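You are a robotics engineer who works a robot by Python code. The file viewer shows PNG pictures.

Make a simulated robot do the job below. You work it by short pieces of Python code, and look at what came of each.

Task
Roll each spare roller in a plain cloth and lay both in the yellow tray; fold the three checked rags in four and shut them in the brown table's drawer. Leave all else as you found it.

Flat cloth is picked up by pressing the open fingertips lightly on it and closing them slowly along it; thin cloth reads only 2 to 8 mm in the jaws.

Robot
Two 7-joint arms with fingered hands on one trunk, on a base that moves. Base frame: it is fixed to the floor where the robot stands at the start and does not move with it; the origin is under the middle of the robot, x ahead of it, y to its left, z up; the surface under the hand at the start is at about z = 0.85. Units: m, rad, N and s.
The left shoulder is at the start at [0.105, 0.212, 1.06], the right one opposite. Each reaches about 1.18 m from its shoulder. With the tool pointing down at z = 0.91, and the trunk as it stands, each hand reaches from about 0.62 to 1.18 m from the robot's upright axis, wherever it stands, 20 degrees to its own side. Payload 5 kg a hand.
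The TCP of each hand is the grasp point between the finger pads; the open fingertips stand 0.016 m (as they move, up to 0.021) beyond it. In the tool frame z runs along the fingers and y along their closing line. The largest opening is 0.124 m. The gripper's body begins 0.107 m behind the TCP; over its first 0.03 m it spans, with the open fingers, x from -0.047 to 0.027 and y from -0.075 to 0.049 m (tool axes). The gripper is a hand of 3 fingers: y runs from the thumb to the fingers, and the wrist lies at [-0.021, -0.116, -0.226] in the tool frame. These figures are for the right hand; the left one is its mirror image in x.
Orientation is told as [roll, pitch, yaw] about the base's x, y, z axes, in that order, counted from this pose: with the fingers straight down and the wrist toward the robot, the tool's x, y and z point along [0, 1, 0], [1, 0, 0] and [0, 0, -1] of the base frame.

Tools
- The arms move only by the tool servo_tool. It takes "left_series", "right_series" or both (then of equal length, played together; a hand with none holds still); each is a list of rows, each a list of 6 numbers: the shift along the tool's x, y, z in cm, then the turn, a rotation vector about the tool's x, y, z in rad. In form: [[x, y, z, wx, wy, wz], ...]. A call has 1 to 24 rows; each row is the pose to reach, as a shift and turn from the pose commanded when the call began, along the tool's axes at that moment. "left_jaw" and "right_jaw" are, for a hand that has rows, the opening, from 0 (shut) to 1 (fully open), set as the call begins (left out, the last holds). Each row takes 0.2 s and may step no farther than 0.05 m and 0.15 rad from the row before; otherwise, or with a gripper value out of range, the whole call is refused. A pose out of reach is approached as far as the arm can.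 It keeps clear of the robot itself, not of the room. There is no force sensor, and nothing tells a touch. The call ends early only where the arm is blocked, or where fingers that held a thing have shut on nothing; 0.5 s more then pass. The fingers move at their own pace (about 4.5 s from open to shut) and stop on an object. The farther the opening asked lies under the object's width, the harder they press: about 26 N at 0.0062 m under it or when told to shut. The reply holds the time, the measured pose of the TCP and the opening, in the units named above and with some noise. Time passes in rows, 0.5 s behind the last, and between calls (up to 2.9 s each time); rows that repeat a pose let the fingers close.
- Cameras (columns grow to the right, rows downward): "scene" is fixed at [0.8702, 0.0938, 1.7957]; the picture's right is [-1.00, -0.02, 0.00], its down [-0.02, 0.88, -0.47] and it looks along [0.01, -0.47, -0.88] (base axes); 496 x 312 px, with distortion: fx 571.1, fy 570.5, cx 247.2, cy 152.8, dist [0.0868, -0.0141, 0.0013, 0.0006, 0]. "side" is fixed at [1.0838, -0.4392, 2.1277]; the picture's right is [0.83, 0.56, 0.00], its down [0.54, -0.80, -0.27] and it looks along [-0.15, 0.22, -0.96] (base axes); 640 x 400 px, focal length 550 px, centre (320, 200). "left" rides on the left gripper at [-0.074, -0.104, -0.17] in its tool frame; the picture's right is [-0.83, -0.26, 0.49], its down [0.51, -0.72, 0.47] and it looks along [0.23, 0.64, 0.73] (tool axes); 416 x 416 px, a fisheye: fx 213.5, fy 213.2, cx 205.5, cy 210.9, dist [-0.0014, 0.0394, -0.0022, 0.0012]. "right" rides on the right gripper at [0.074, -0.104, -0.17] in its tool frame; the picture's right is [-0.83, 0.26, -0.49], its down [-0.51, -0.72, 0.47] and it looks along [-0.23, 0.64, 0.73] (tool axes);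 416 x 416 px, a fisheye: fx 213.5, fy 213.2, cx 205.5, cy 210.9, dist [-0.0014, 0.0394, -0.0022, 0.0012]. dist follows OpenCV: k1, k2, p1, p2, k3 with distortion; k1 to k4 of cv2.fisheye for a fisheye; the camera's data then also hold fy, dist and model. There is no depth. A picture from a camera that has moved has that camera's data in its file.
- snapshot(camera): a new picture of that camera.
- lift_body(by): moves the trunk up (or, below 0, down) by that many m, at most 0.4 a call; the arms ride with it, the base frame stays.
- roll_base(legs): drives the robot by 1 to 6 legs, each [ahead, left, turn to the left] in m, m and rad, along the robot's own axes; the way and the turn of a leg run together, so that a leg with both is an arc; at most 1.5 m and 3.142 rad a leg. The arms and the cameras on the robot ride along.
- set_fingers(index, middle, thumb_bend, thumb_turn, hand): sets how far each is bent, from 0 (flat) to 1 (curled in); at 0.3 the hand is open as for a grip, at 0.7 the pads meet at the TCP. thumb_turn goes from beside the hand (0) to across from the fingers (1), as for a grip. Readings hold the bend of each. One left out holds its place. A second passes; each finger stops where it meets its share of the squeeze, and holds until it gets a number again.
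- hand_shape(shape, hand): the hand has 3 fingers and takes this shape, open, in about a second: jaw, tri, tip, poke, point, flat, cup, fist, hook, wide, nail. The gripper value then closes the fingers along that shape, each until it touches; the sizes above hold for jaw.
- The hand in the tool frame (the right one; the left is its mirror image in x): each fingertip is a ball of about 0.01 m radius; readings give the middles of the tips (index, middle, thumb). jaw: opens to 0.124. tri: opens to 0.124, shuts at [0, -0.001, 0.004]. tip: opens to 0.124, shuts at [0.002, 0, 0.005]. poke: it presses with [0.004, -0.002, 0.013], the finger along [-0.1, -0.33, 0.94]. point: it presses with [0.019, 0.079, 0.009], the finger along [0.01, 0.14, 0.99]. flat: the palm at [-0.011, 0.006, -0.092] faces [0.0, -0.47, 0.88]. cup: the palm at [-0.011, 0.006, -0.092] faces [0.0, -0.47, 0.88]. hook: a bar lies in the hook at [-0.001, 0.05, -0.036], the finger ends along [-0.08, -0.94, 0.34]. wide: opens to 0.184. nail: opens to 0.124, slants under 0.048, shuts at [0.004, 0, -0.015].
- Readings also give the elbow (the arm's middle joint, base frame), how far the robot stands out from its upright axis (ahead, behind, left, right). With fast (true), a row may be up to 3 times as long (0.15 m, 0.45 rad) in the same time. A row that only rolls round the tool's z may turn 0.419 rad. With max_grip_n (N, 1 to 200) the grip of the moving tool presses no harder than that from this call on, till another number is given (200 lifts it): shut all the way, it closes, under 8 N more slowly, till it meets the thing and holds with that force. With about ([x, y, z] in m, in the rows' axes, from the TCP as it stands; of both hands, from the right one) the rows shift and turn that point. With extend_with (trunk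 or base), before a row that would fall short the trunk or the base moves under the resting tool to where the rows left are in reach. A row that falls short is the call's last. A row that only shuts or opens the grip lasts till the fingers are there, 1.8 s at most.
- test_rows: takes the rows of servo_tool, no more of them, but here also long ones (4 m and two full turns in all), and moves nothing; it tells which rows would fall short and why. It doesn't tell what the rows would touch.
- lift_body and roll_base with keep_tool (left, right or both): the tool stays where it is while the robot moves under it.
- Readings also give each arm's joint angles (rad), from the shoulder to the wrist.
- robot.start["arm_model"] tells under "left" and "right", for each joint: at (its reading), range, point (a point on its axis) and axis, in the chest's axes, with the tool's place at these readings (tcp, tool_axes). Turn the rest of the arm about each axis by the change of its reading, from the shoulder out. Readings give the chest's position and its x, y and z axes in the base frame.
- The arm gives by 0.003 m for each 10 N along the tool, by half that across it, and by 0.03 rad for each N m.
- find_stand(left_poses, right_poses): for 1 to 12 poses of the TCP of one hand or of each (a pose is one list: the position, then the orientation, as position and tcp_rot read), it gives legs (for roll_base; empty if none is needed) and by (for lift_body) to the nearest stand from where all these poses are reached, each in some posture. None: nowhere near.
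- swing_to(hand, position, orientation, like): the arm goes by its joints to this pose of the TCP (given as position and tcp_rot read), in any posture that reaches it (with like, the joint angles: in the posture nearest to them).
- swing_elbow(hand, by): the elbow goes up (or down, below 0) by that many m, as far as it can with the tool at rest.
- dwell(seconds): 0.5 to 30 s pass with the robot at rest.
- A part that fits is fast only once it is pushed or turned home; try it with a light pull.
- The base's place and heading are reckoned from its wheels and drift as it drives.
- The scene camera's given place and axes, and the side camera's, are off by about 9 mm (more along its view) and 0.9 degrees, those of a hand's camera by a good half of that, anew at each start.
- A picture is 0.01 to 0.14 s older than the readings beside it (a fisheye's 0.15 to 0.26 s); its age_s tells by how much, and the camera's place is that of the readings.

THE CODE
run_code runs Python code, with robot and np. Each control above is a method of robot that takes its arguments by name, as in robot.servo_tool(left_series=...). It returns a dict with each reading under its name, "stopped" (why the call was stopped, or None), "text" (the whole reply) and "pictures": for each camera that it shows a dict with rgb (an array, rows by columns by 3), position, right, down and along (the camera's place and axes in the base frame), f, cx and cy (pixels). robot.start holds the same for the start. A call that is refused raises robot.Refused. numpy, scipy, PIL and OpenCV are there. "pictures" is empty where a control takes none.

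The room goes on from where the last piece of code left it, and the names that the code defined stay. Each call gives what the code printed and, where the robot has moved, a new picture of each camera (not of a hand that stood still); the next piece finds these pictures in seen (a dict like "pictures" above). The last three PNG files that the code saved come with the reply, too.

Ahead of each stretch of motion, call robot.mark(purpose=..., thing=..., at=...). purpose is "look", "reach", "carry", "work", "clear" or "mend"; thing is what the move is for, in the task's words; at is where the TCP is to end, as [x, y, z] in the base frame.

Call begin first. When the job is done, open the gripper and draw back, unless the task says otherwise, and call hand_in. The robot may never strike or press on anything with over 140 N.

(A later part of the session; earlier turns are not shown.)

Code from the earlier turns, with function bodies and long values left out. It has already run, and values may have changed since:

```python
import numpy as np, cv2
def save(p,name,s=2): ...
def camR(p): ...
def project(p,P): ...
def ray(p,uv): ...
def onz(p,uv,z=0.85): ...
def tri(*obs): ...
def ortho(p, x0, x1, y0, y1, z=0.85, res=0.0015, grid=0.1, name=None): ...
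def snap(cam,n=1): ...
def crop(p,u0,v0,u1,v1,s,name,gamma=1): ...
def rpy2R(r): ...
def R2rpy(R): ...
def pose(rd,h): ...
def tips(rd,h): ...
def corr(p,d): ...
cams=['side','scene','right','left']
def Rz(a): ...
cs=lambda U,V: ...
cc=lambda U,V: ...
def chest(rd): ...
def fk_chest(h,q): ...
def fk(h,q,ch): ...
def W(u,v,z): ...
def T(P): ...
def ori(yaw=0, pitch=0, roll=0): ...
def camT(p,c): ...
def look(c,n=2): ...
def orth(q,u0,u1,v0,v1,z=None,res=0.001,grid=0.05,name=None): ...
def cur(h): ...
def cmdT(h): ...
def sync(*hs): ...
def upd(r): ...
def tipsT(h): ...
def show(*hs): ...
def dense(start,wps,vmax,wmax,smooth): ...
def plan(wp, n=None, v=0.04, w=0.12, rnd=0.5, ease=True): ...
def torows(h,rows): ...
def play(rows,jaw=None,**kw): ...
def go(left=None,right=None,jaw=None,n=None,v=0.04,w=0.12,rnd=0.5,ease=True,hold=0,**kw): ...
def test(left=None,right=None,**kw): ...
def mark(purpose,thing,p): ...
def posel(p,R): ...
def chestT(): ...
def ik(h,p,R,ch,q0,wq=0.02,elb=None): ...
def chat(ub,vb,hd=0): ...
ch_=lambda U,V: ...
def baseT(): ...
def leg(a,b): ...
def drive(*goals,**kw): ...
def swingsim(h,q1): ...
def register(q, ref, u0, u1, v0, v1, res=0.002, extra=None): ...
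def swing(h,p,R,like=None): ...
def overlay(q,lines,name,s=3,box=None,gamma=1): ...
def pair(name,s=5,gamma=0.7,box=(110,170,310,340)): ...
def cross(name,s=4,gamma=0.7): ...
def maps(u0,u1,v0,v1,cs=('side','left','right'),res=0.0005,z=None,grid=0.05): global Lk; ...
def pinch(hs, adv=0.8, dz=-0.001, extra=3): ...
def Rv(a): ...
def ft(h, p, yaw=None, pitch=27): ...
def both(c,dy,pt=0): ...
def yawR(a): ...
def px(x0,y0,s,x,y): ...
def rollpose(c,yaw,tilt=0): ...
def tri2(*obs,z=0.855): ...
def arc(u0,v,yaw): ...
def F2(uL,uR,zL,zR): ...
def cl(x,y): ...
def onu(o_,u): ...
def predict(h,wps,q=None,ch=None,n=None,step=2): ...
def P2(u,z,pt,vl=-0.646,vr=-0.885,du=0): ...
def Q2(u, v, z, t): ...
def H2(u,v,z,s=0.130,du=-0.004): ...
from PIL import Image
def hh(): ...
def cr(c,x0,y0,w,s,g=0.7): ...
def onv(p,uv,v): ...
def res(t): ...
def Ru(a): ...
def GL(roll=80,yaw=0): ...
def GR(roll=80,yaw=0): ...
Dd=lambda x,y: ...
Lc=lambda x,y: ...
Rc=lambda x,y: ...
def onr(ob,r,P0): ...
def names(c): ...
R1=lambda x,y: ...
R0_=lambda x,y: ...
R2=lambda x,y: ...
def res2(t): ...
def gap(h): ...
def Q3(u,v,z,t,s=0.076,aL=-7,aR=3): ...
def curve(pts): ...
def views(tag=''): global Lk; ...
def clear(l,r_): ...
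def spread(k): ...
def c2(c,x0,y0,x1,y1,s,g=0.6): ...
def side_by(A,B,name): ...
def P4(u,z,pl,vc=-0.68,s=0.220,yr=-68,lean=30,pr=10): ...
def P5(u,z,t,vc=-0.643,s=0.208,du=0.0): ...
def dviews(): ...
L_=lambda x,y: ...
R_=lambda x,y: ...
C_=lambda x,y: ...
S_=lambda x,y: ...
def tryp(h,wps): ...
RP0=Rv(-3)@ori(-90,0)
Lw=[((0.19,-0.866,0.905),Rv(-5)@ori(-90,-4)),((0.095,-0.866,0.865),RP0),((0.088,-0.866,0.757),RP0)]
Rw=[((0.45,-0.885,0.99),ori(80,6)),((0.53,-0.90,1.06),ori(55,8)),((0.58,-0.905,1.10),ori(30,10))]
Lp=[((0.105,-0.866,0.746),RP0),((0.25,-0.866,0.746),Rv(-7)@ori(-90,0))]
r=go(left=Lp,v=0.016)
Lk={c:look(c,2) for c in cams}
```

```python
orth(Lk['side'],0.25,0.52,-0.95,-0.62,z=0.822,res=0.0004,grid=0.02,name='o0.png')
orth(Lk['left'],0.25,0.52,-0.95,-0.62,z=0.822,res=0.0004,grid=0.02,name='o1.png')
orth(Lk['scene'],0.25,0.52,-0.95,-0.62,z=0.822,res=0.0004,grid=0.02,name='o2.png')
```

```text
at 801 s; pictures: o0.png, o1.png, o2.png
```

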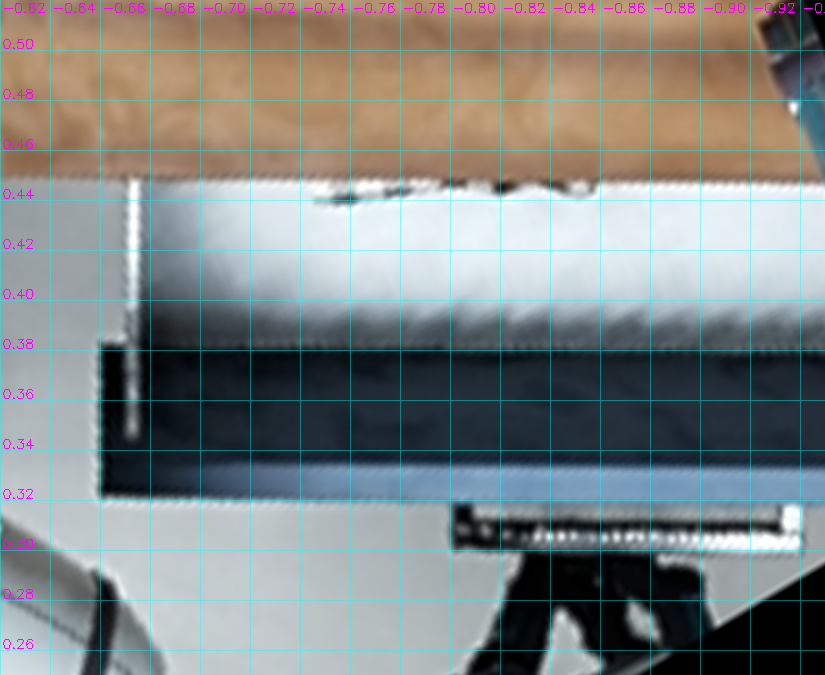

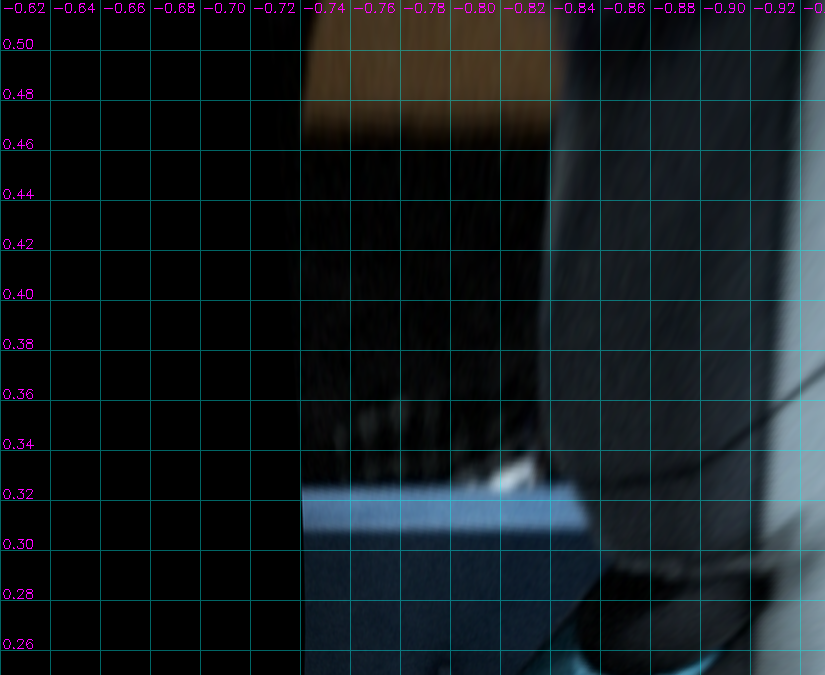

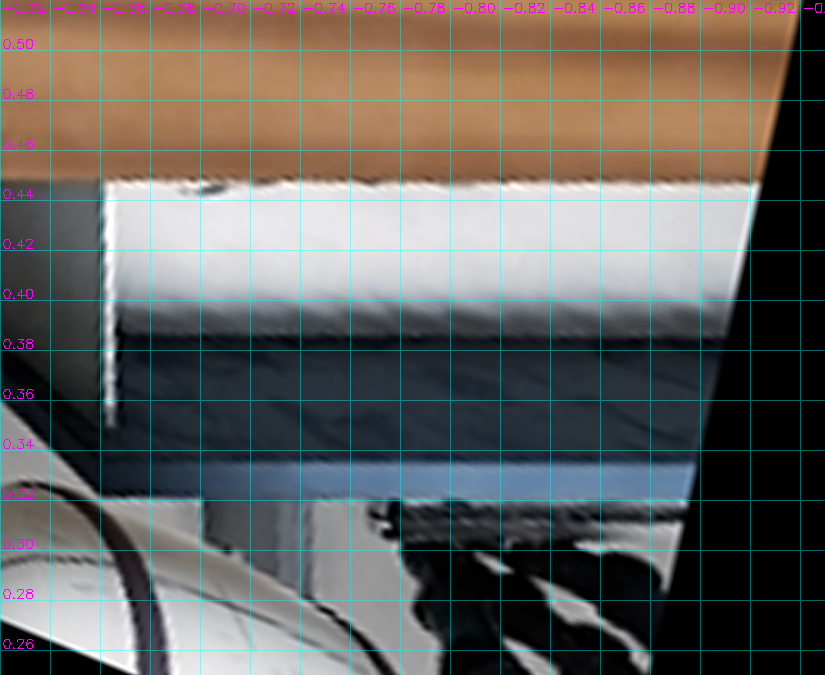

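```python
RP1=Rv(-10)@ori(-90,0)
mark('work','drawer: push it shut',(0.40,-0.866,0.746))
p0,R0c=cmdT('left')
us=[0.262,0.28,0.30,0.32,0.34,0.358,0.373,0.384,0.392,0.397,0.400]
rows={'left':[(np.array([u,-0.866,0.746]),Rv(-7-3*(u-0.25)/0.15)@ori(-90,0)) for u in us]}
r=play(rows)
print(r['stopped']); show('left')
Lk={c:look(c,3) for c in cams}; hh()
orth(Lk['side'],0.33,0.55,-0.98,-0.62,z=0.77,res=0.0004,grid=0.02,name='o0.png')
```

```text
None
left T [ 0.3987 -0.8656  0.7462] rpy [ 10.    0.1 -90.1] err mm [-1.3  0.4  0.2] rot [ 0.002  0.001 -0.002] w 0.0 bend [0.7, 0.71, 0.7, 1.0] 
   q [1.248, 0.194, -1.529, 1.618, 0.583, -0.922, 0.269] elbow [ 0.443 -0.314  1.019] tips [[-0.0083, 0.0063, 0.0045], [0.0146, 0.0041, 0.0044], [0.0008, -0.0085, 0.0029]]
at 803 s; pictures: scene, left, side, hh.png, o0.png
```

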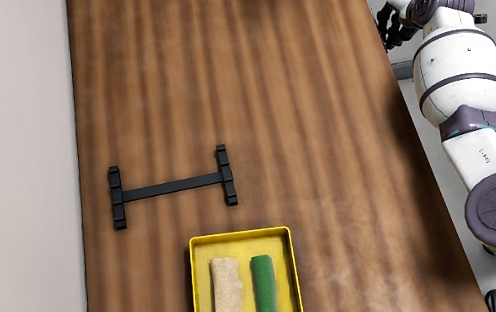

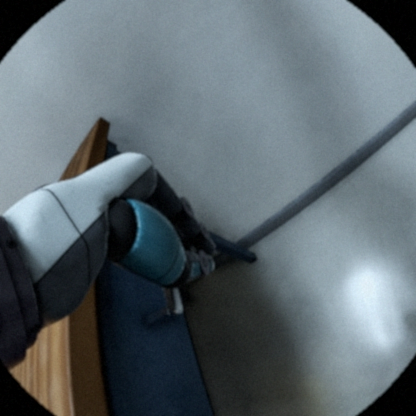

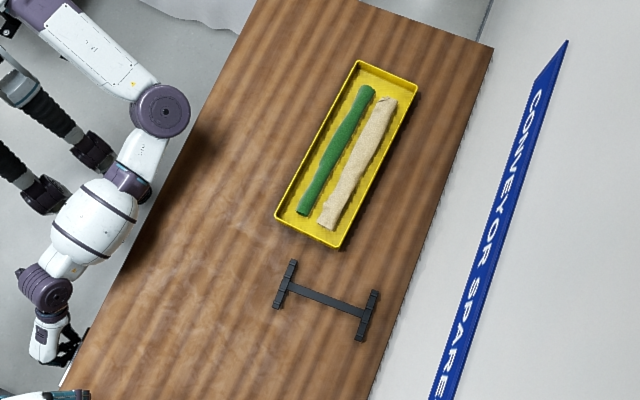

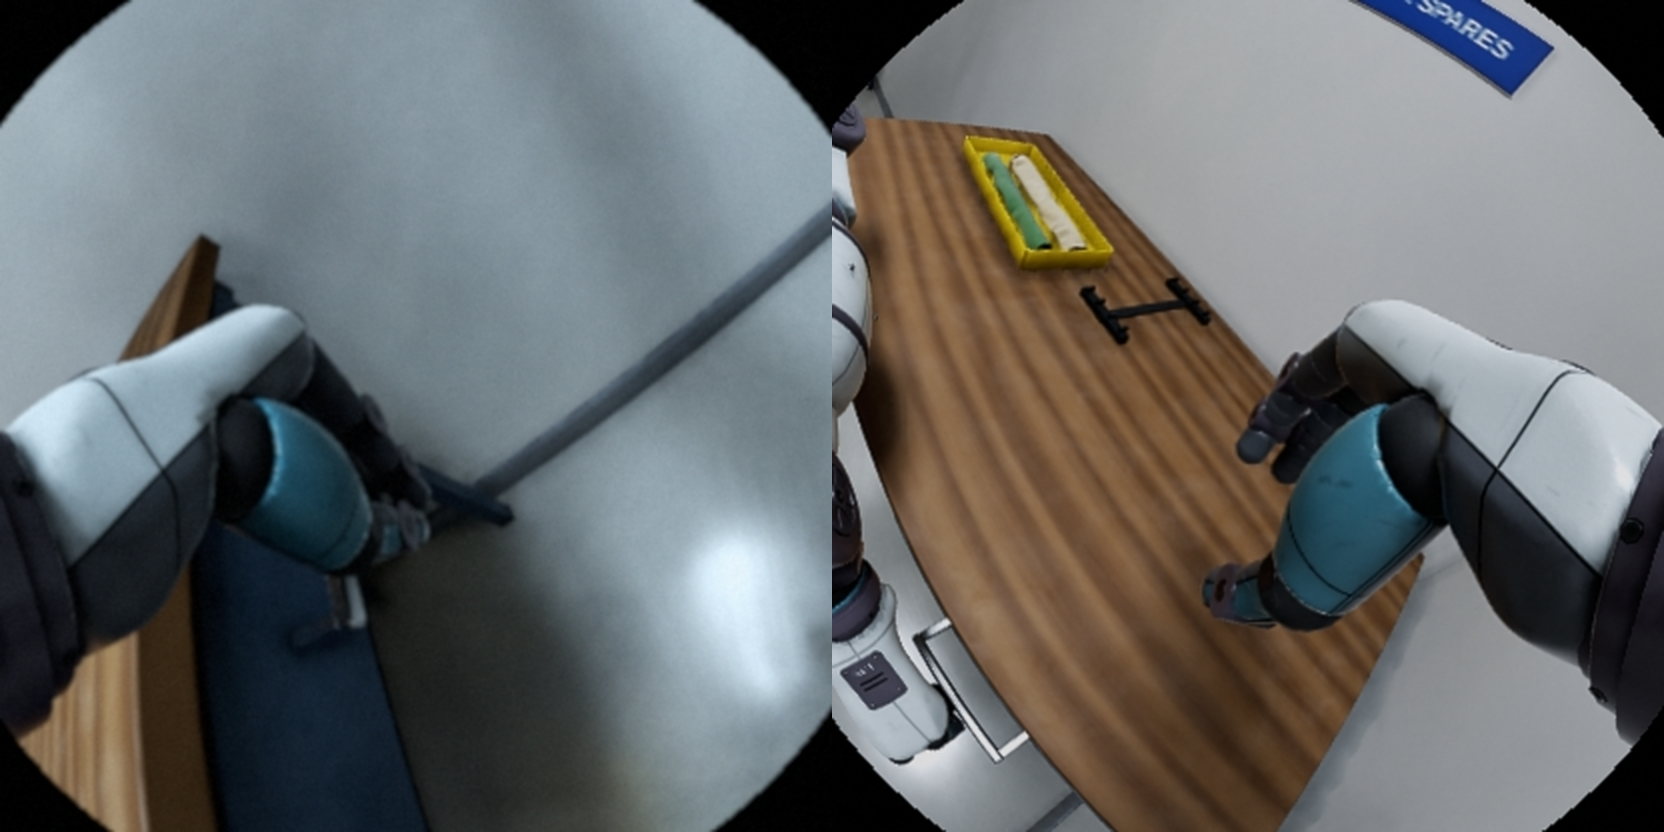

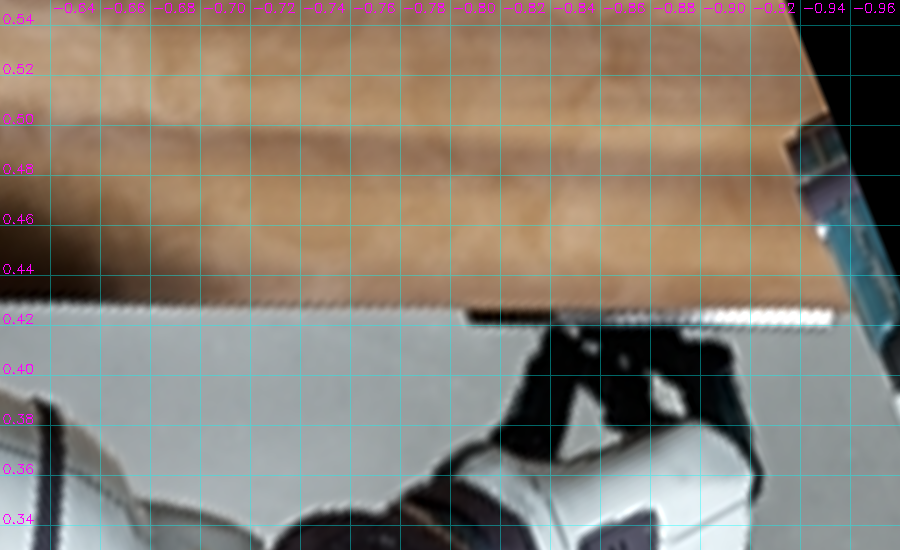

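```python
s0=robot.start['pictures']['side']['rgb']
Lk['side']=look('side',6)
def cc2(rgb,x0,y0,x1,y1,s,g=0.8): return Image.fromarray((255*(np.asarray(rgb)[y0:y1,x0:x1]/255.)**g).astype(np.uint8)).resize(((x1-x0)*s,(y1-y0)*s),Image.BICUBIC)
side_by(cc2(s0,45,315,105,400,12),cc2(Lk['side']['rgb'],45,315,105,400,12),'cmp.png')
```

```text
at 803 s; pictures: cmp.png
```

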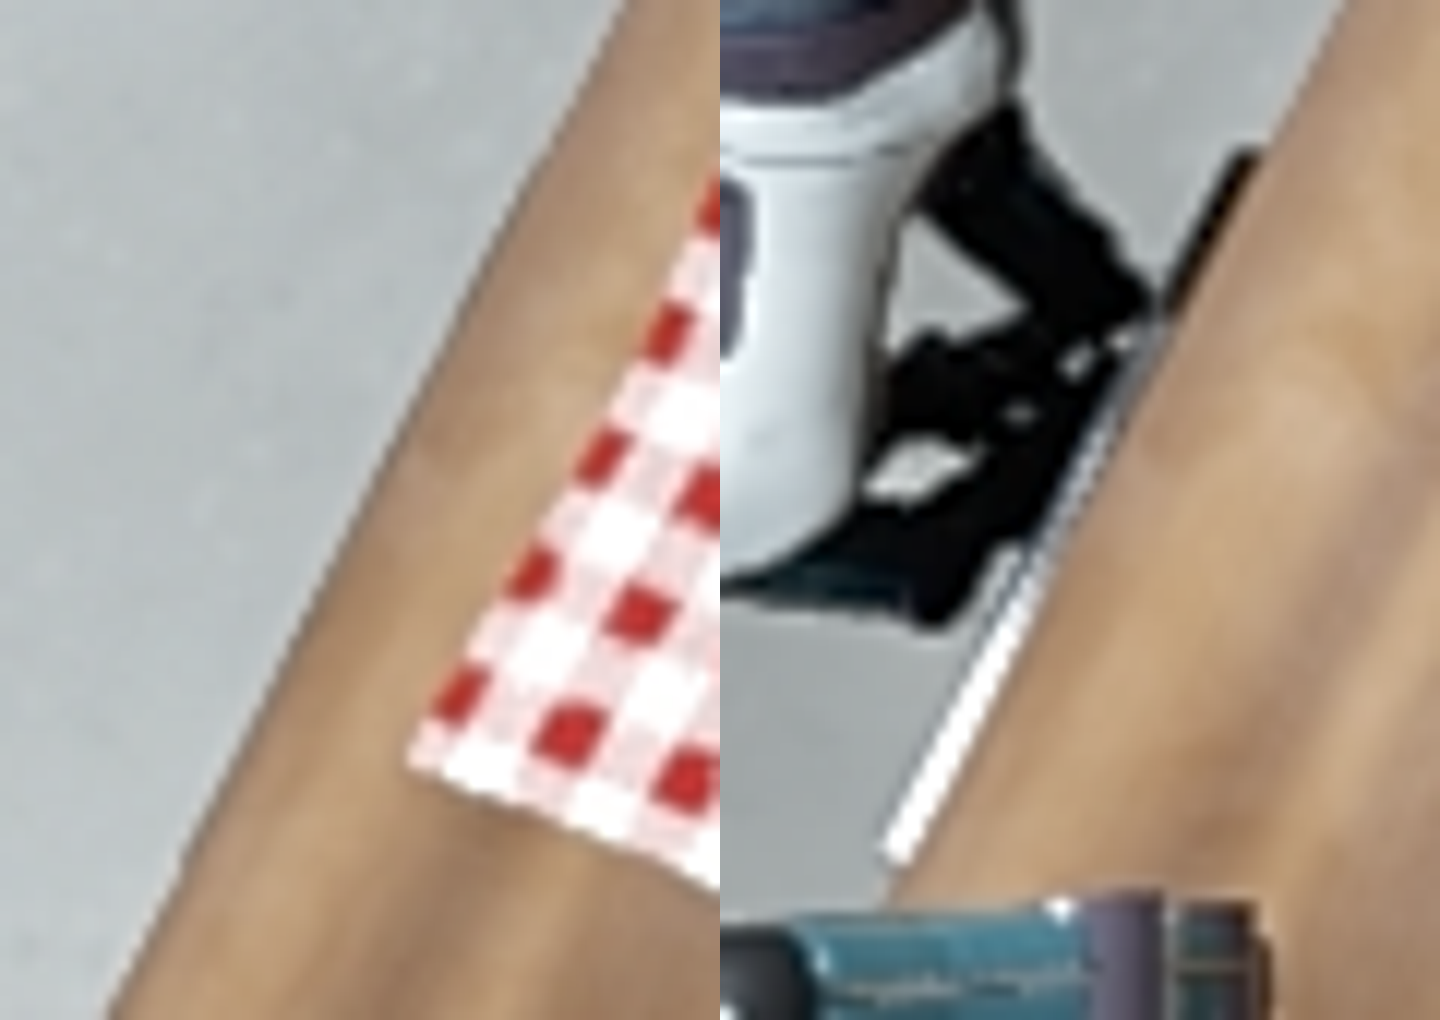

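```python
mark('work','drawer: push it shut',(0.408,-0.866,0.746))
r=go(left=[((0.4085,-0.866,0.746),RP1)],n=3)
print(r['stopped']); show('left')
Lk['side']=look('side',6)
side_by(cc2(s0,45,315,105,400,12),cc2(Lk['side']['rgb'],45,315,105,400,12),'cmp.png')
```

```text
None
left T [ 0.4054 -0.8662  0.7461] rpy [ 10.1   0.  -90.3] err mm [-3.1 -0.2  0.1] rot [-0.    -0.002 -0.005] w 0.0 bend [0.7, 0.71, 0.7, 1.0] 
   q [1.264, 0.195, -1.539, 1.606, 0.599, -0.906, 0.264] elbow [ 0.448 -0.315  1.025] tips [[-0.0083, 0.0063, 0.0045], [0.0146, 0.0041, 0.0044], [0.0004, -0.0105, 0.0034]]
at 804 s; pictures: scene, left, side, cmp.png
```

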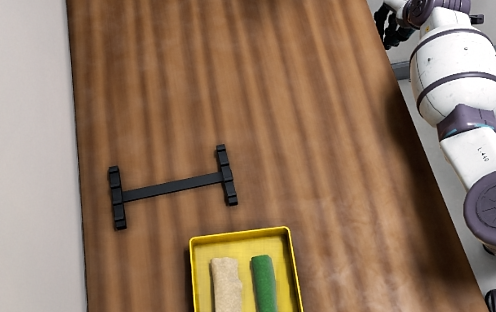

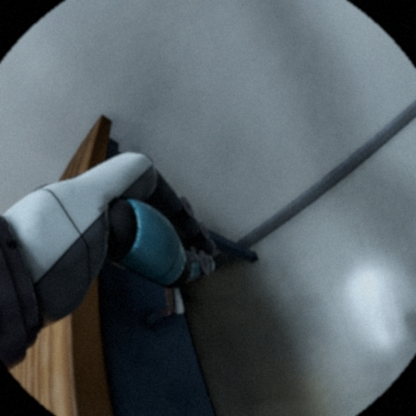

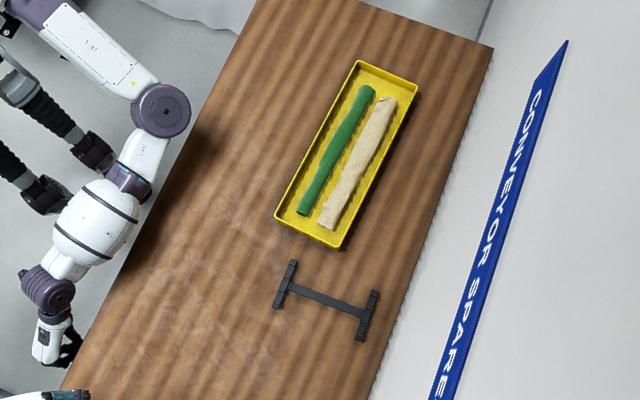

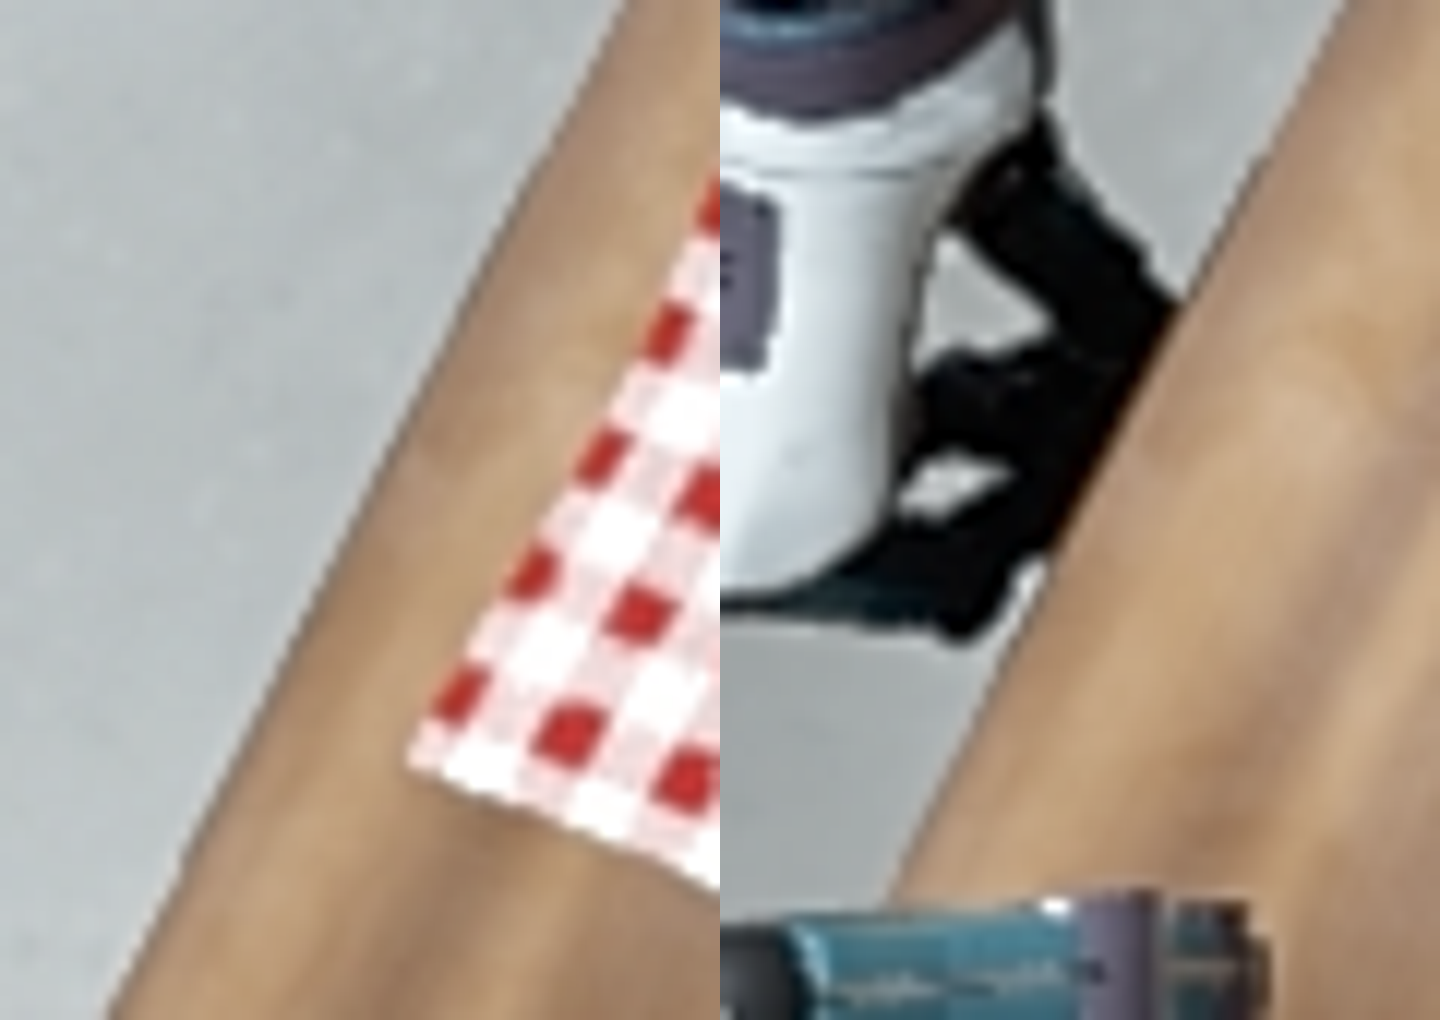

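```python
Lw=[((0.355,-0.86,0.765),RP1),((0.335,-0.79,0.88),Rv(-6)@ori(-85,2)),((0.36,-0.66,1.02),ori(-68,5))]
pr,Rr=cmdT('right')
Rw=[(pr+[-0.008,0.002,0.003],Rr),(pr+[-0.025,0.006,0.012],Rr),(pr+[-0.045,0.012,0.025],Rr)]
predict('left',Lw,step=3)
mark('clear','drawer',(0.36,-0.66,1.02))
r=go(left=Lw,right=Rw,jaw=0.124,v=0.028)
print(r['stopped']); show()
Lk={c:look(c,4) for c in cams}
side_by(cc2(s0,0,0,640,400,1,1.0),cc2(Lk['side']['rgb'],0,0,640,400,1,1.0),'cmp.png')
side_by(cc2(s0,45,315,105,400,10),cc2(Lk['side']['rgb'],45,315,105,400,10),'cmp2.png')
side_by(cc2(Lk['side']['rgb'],260,50,430,260,5,1.0),cr('left',200,100,216,5,0.6),'tray.png')
```

```text
[ 0.395 -0.864  0.751] elbow [ 0.446 -0.313  1.023] q [ 1.26  0.2  -1.54  1.63  0.58 -0.93  0.29] err 0.0000
   [ 0.345 -0.826  0.82 ] elbow [ 0.453 -0.281  1.026] q [ 1.26  0.27 -1.5   1.89  0.54 -1.09  0.42] err 0.0000
   [ 0.34  -0.763  0.909] elbow [ 0.47  -0.225  1.048] q [ 1.28  0.39 -1.4   2.14  0.59 -1.24  0.56] err 0.0000
   [ 0.355 -0.688  0.99 ] elbow [ 0.481 -0.16   1.077] q [ 1.31  0.53 -1.27  2.35  0.66 -1.37  0.72] err 0.0000
   [ 0.36 -0.66  1.02] elbow [ 0.483 -0.137  1.09 ] q [ 1.32  0.59 -1.21  2.42  0.71 -1.41  0.78] err 0.0000
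None
left T [ 0.3604 -0.6604  1.0206] rpy [ -0.1  -5.  -68.2] err mm [ 0.4 -0.4  0.6] rot [-0.001  0.002 -0.004] w 0.1181 bend [0.32, 0.3, 0.33, 0.97] 
   q [1.321, 0.585, -1.204, 2.417, 0.714, -1.414, 0.782] elbow [ 0.485 -0.138  1.089] tips [[-0.009, 0.0656, 0.0059], [0.0163, 0.0727, 0.0041], [0.0006, -0.072, 0.0022]]
right T [ 0.5343 -0.8934  1.1259] rpy [ -0.2 -10.   30.2] err mm [-0.7 -0.4  0.9] rot [-0.004 -0.002  0.003] w 0.1183 bend [0.3, 0.3, 0.33, 0.97] 
   q [1.569, 1.133, -1.103, 1.885, 1.625, -0.951, -0.201] elbow [-0.007 -1.107  1.248] tips [[0.009, 0.0696, 0.0042], [-0.0156, 0.0721, 0.0047], [0.0004, -0.0727, 0.0021]]
at 808 s; pictures: scene, right, left, side, cmp.png, cmp2.png, tray.png
```

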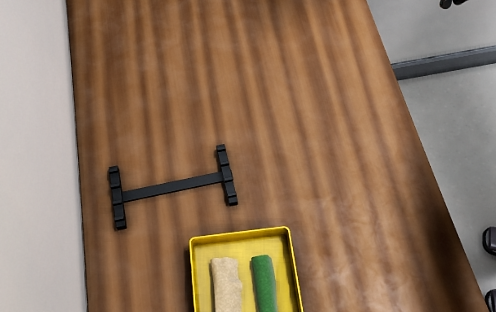

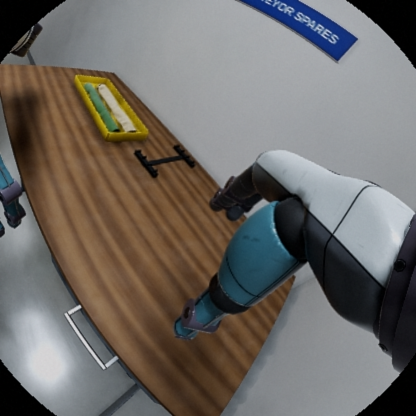

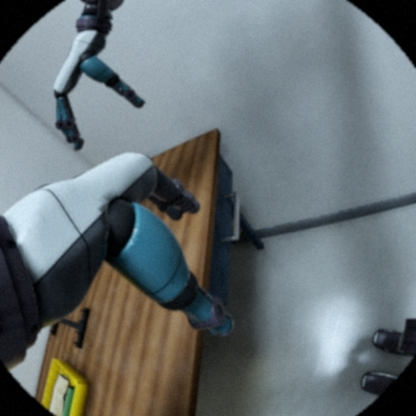

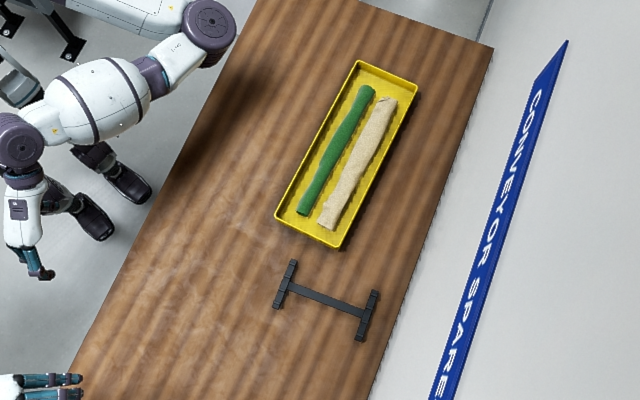

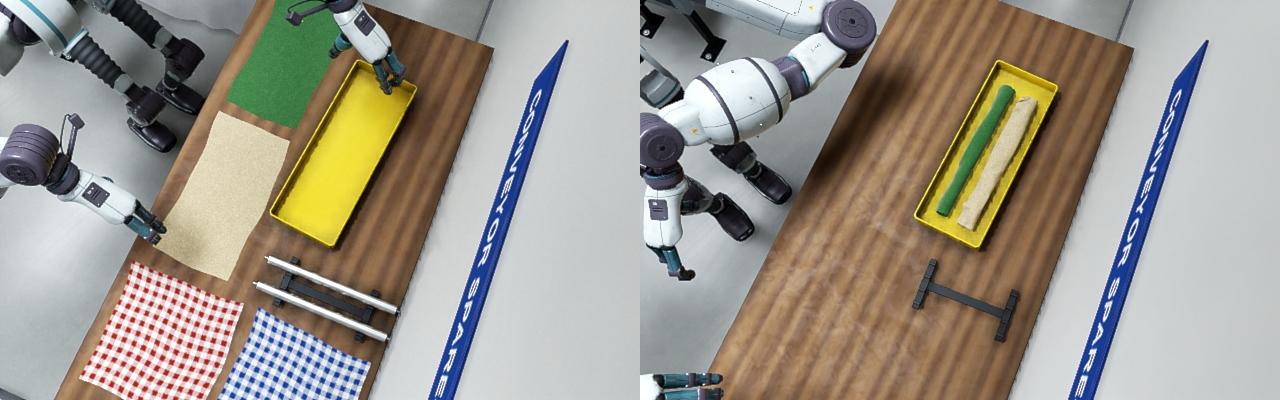

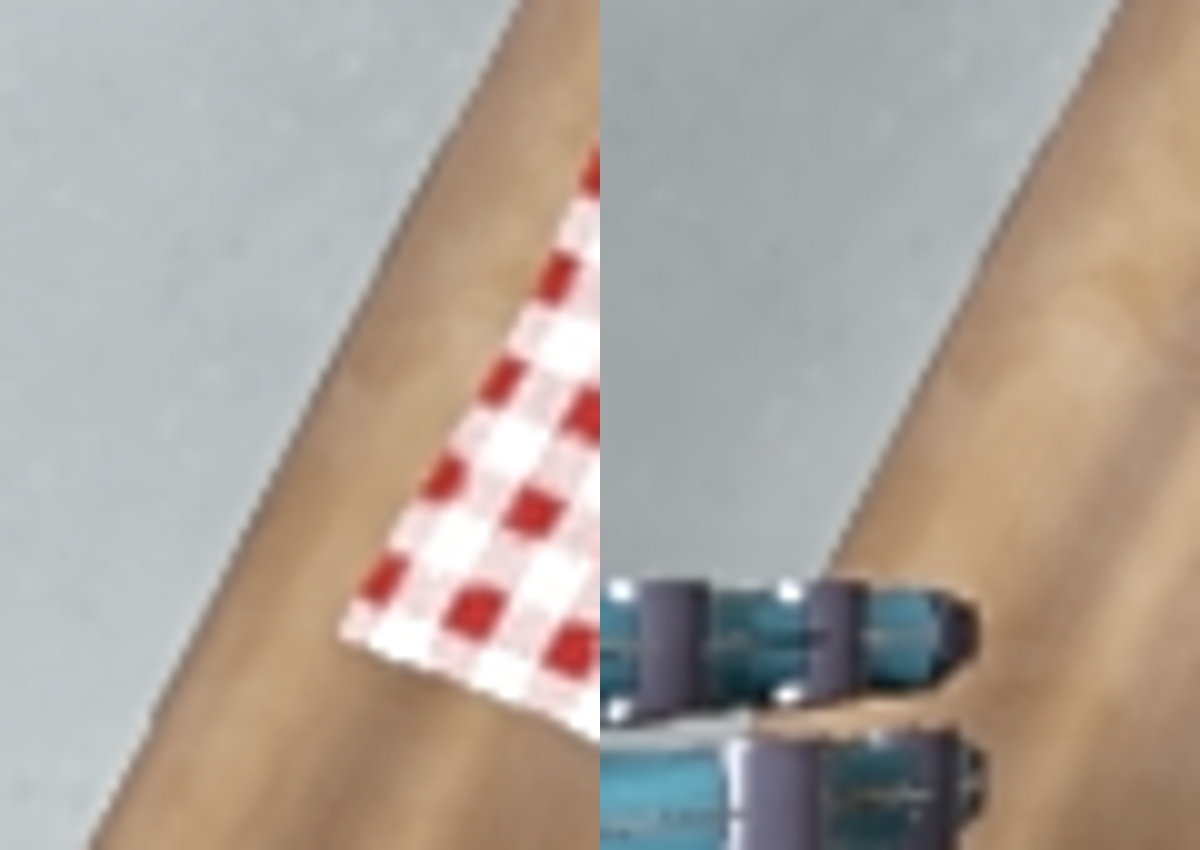

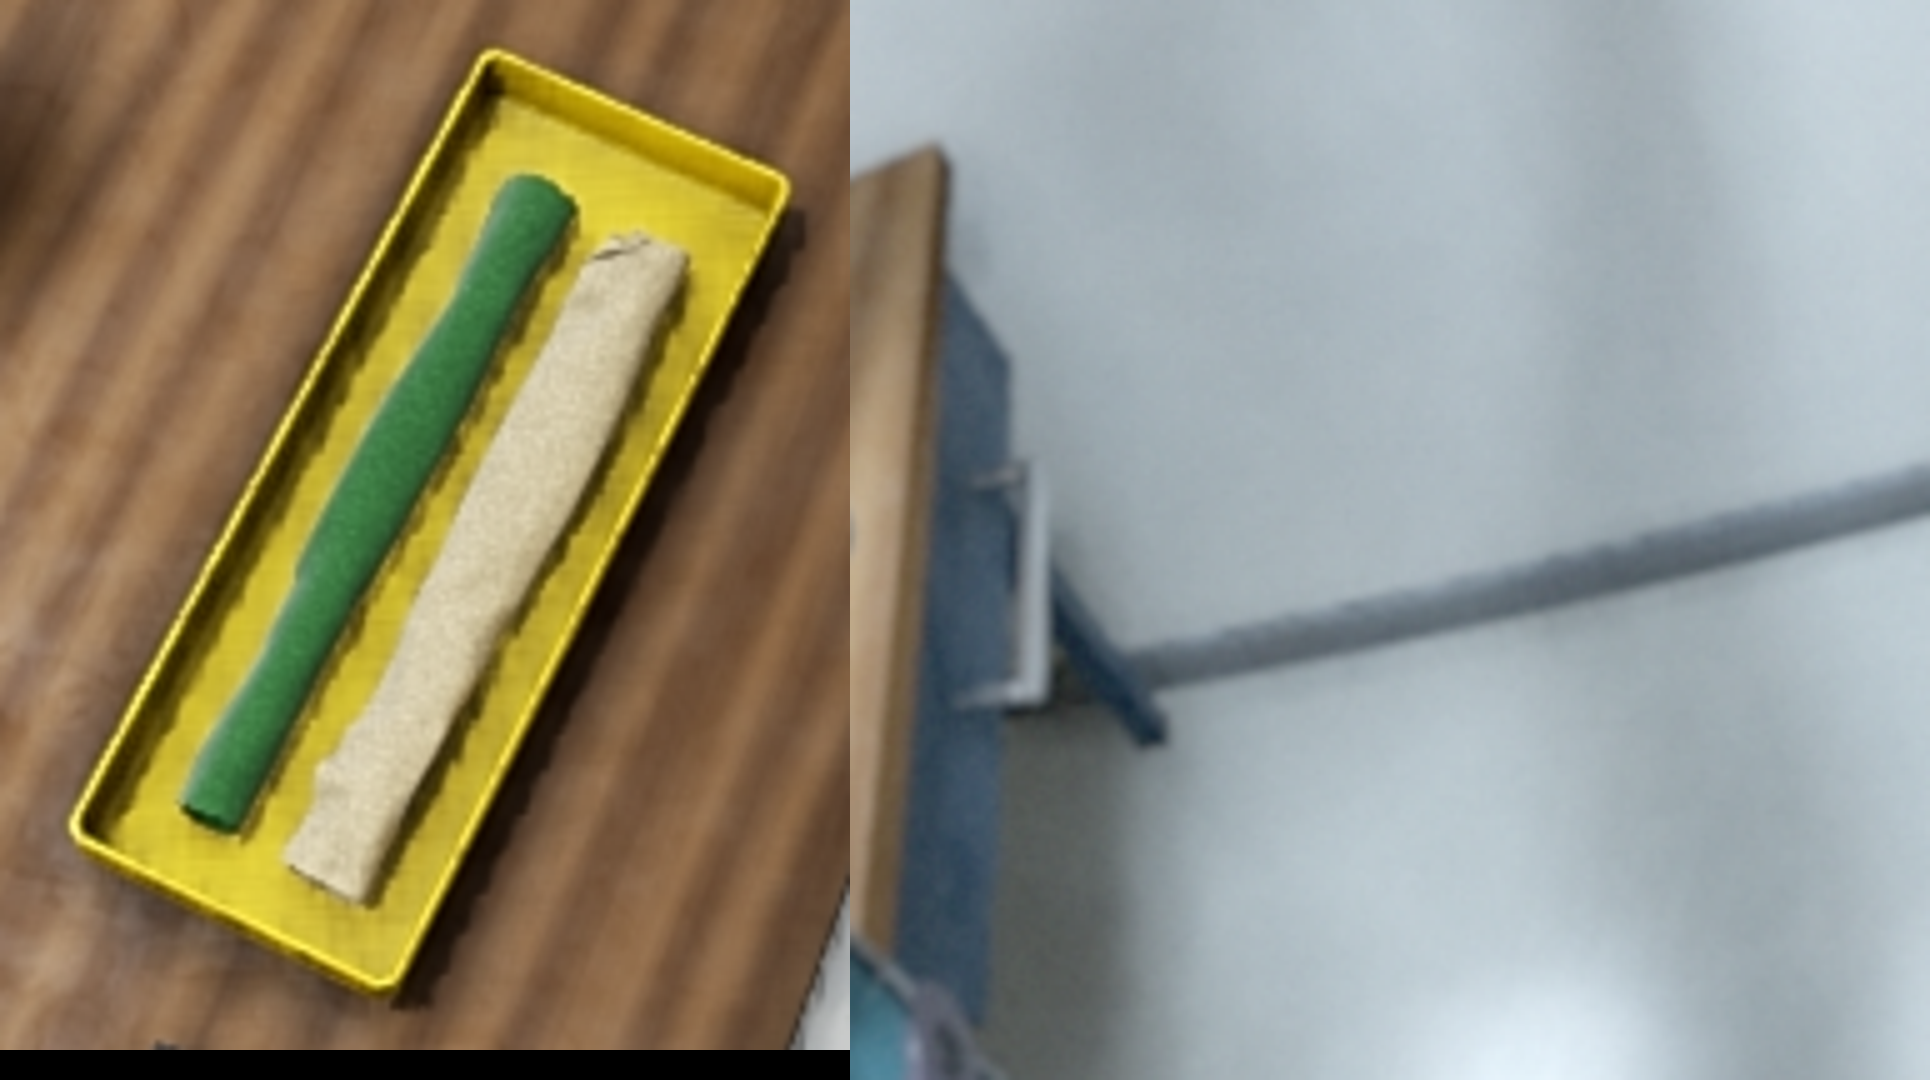

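Request:
hand_in()

```text
Handed in.
```

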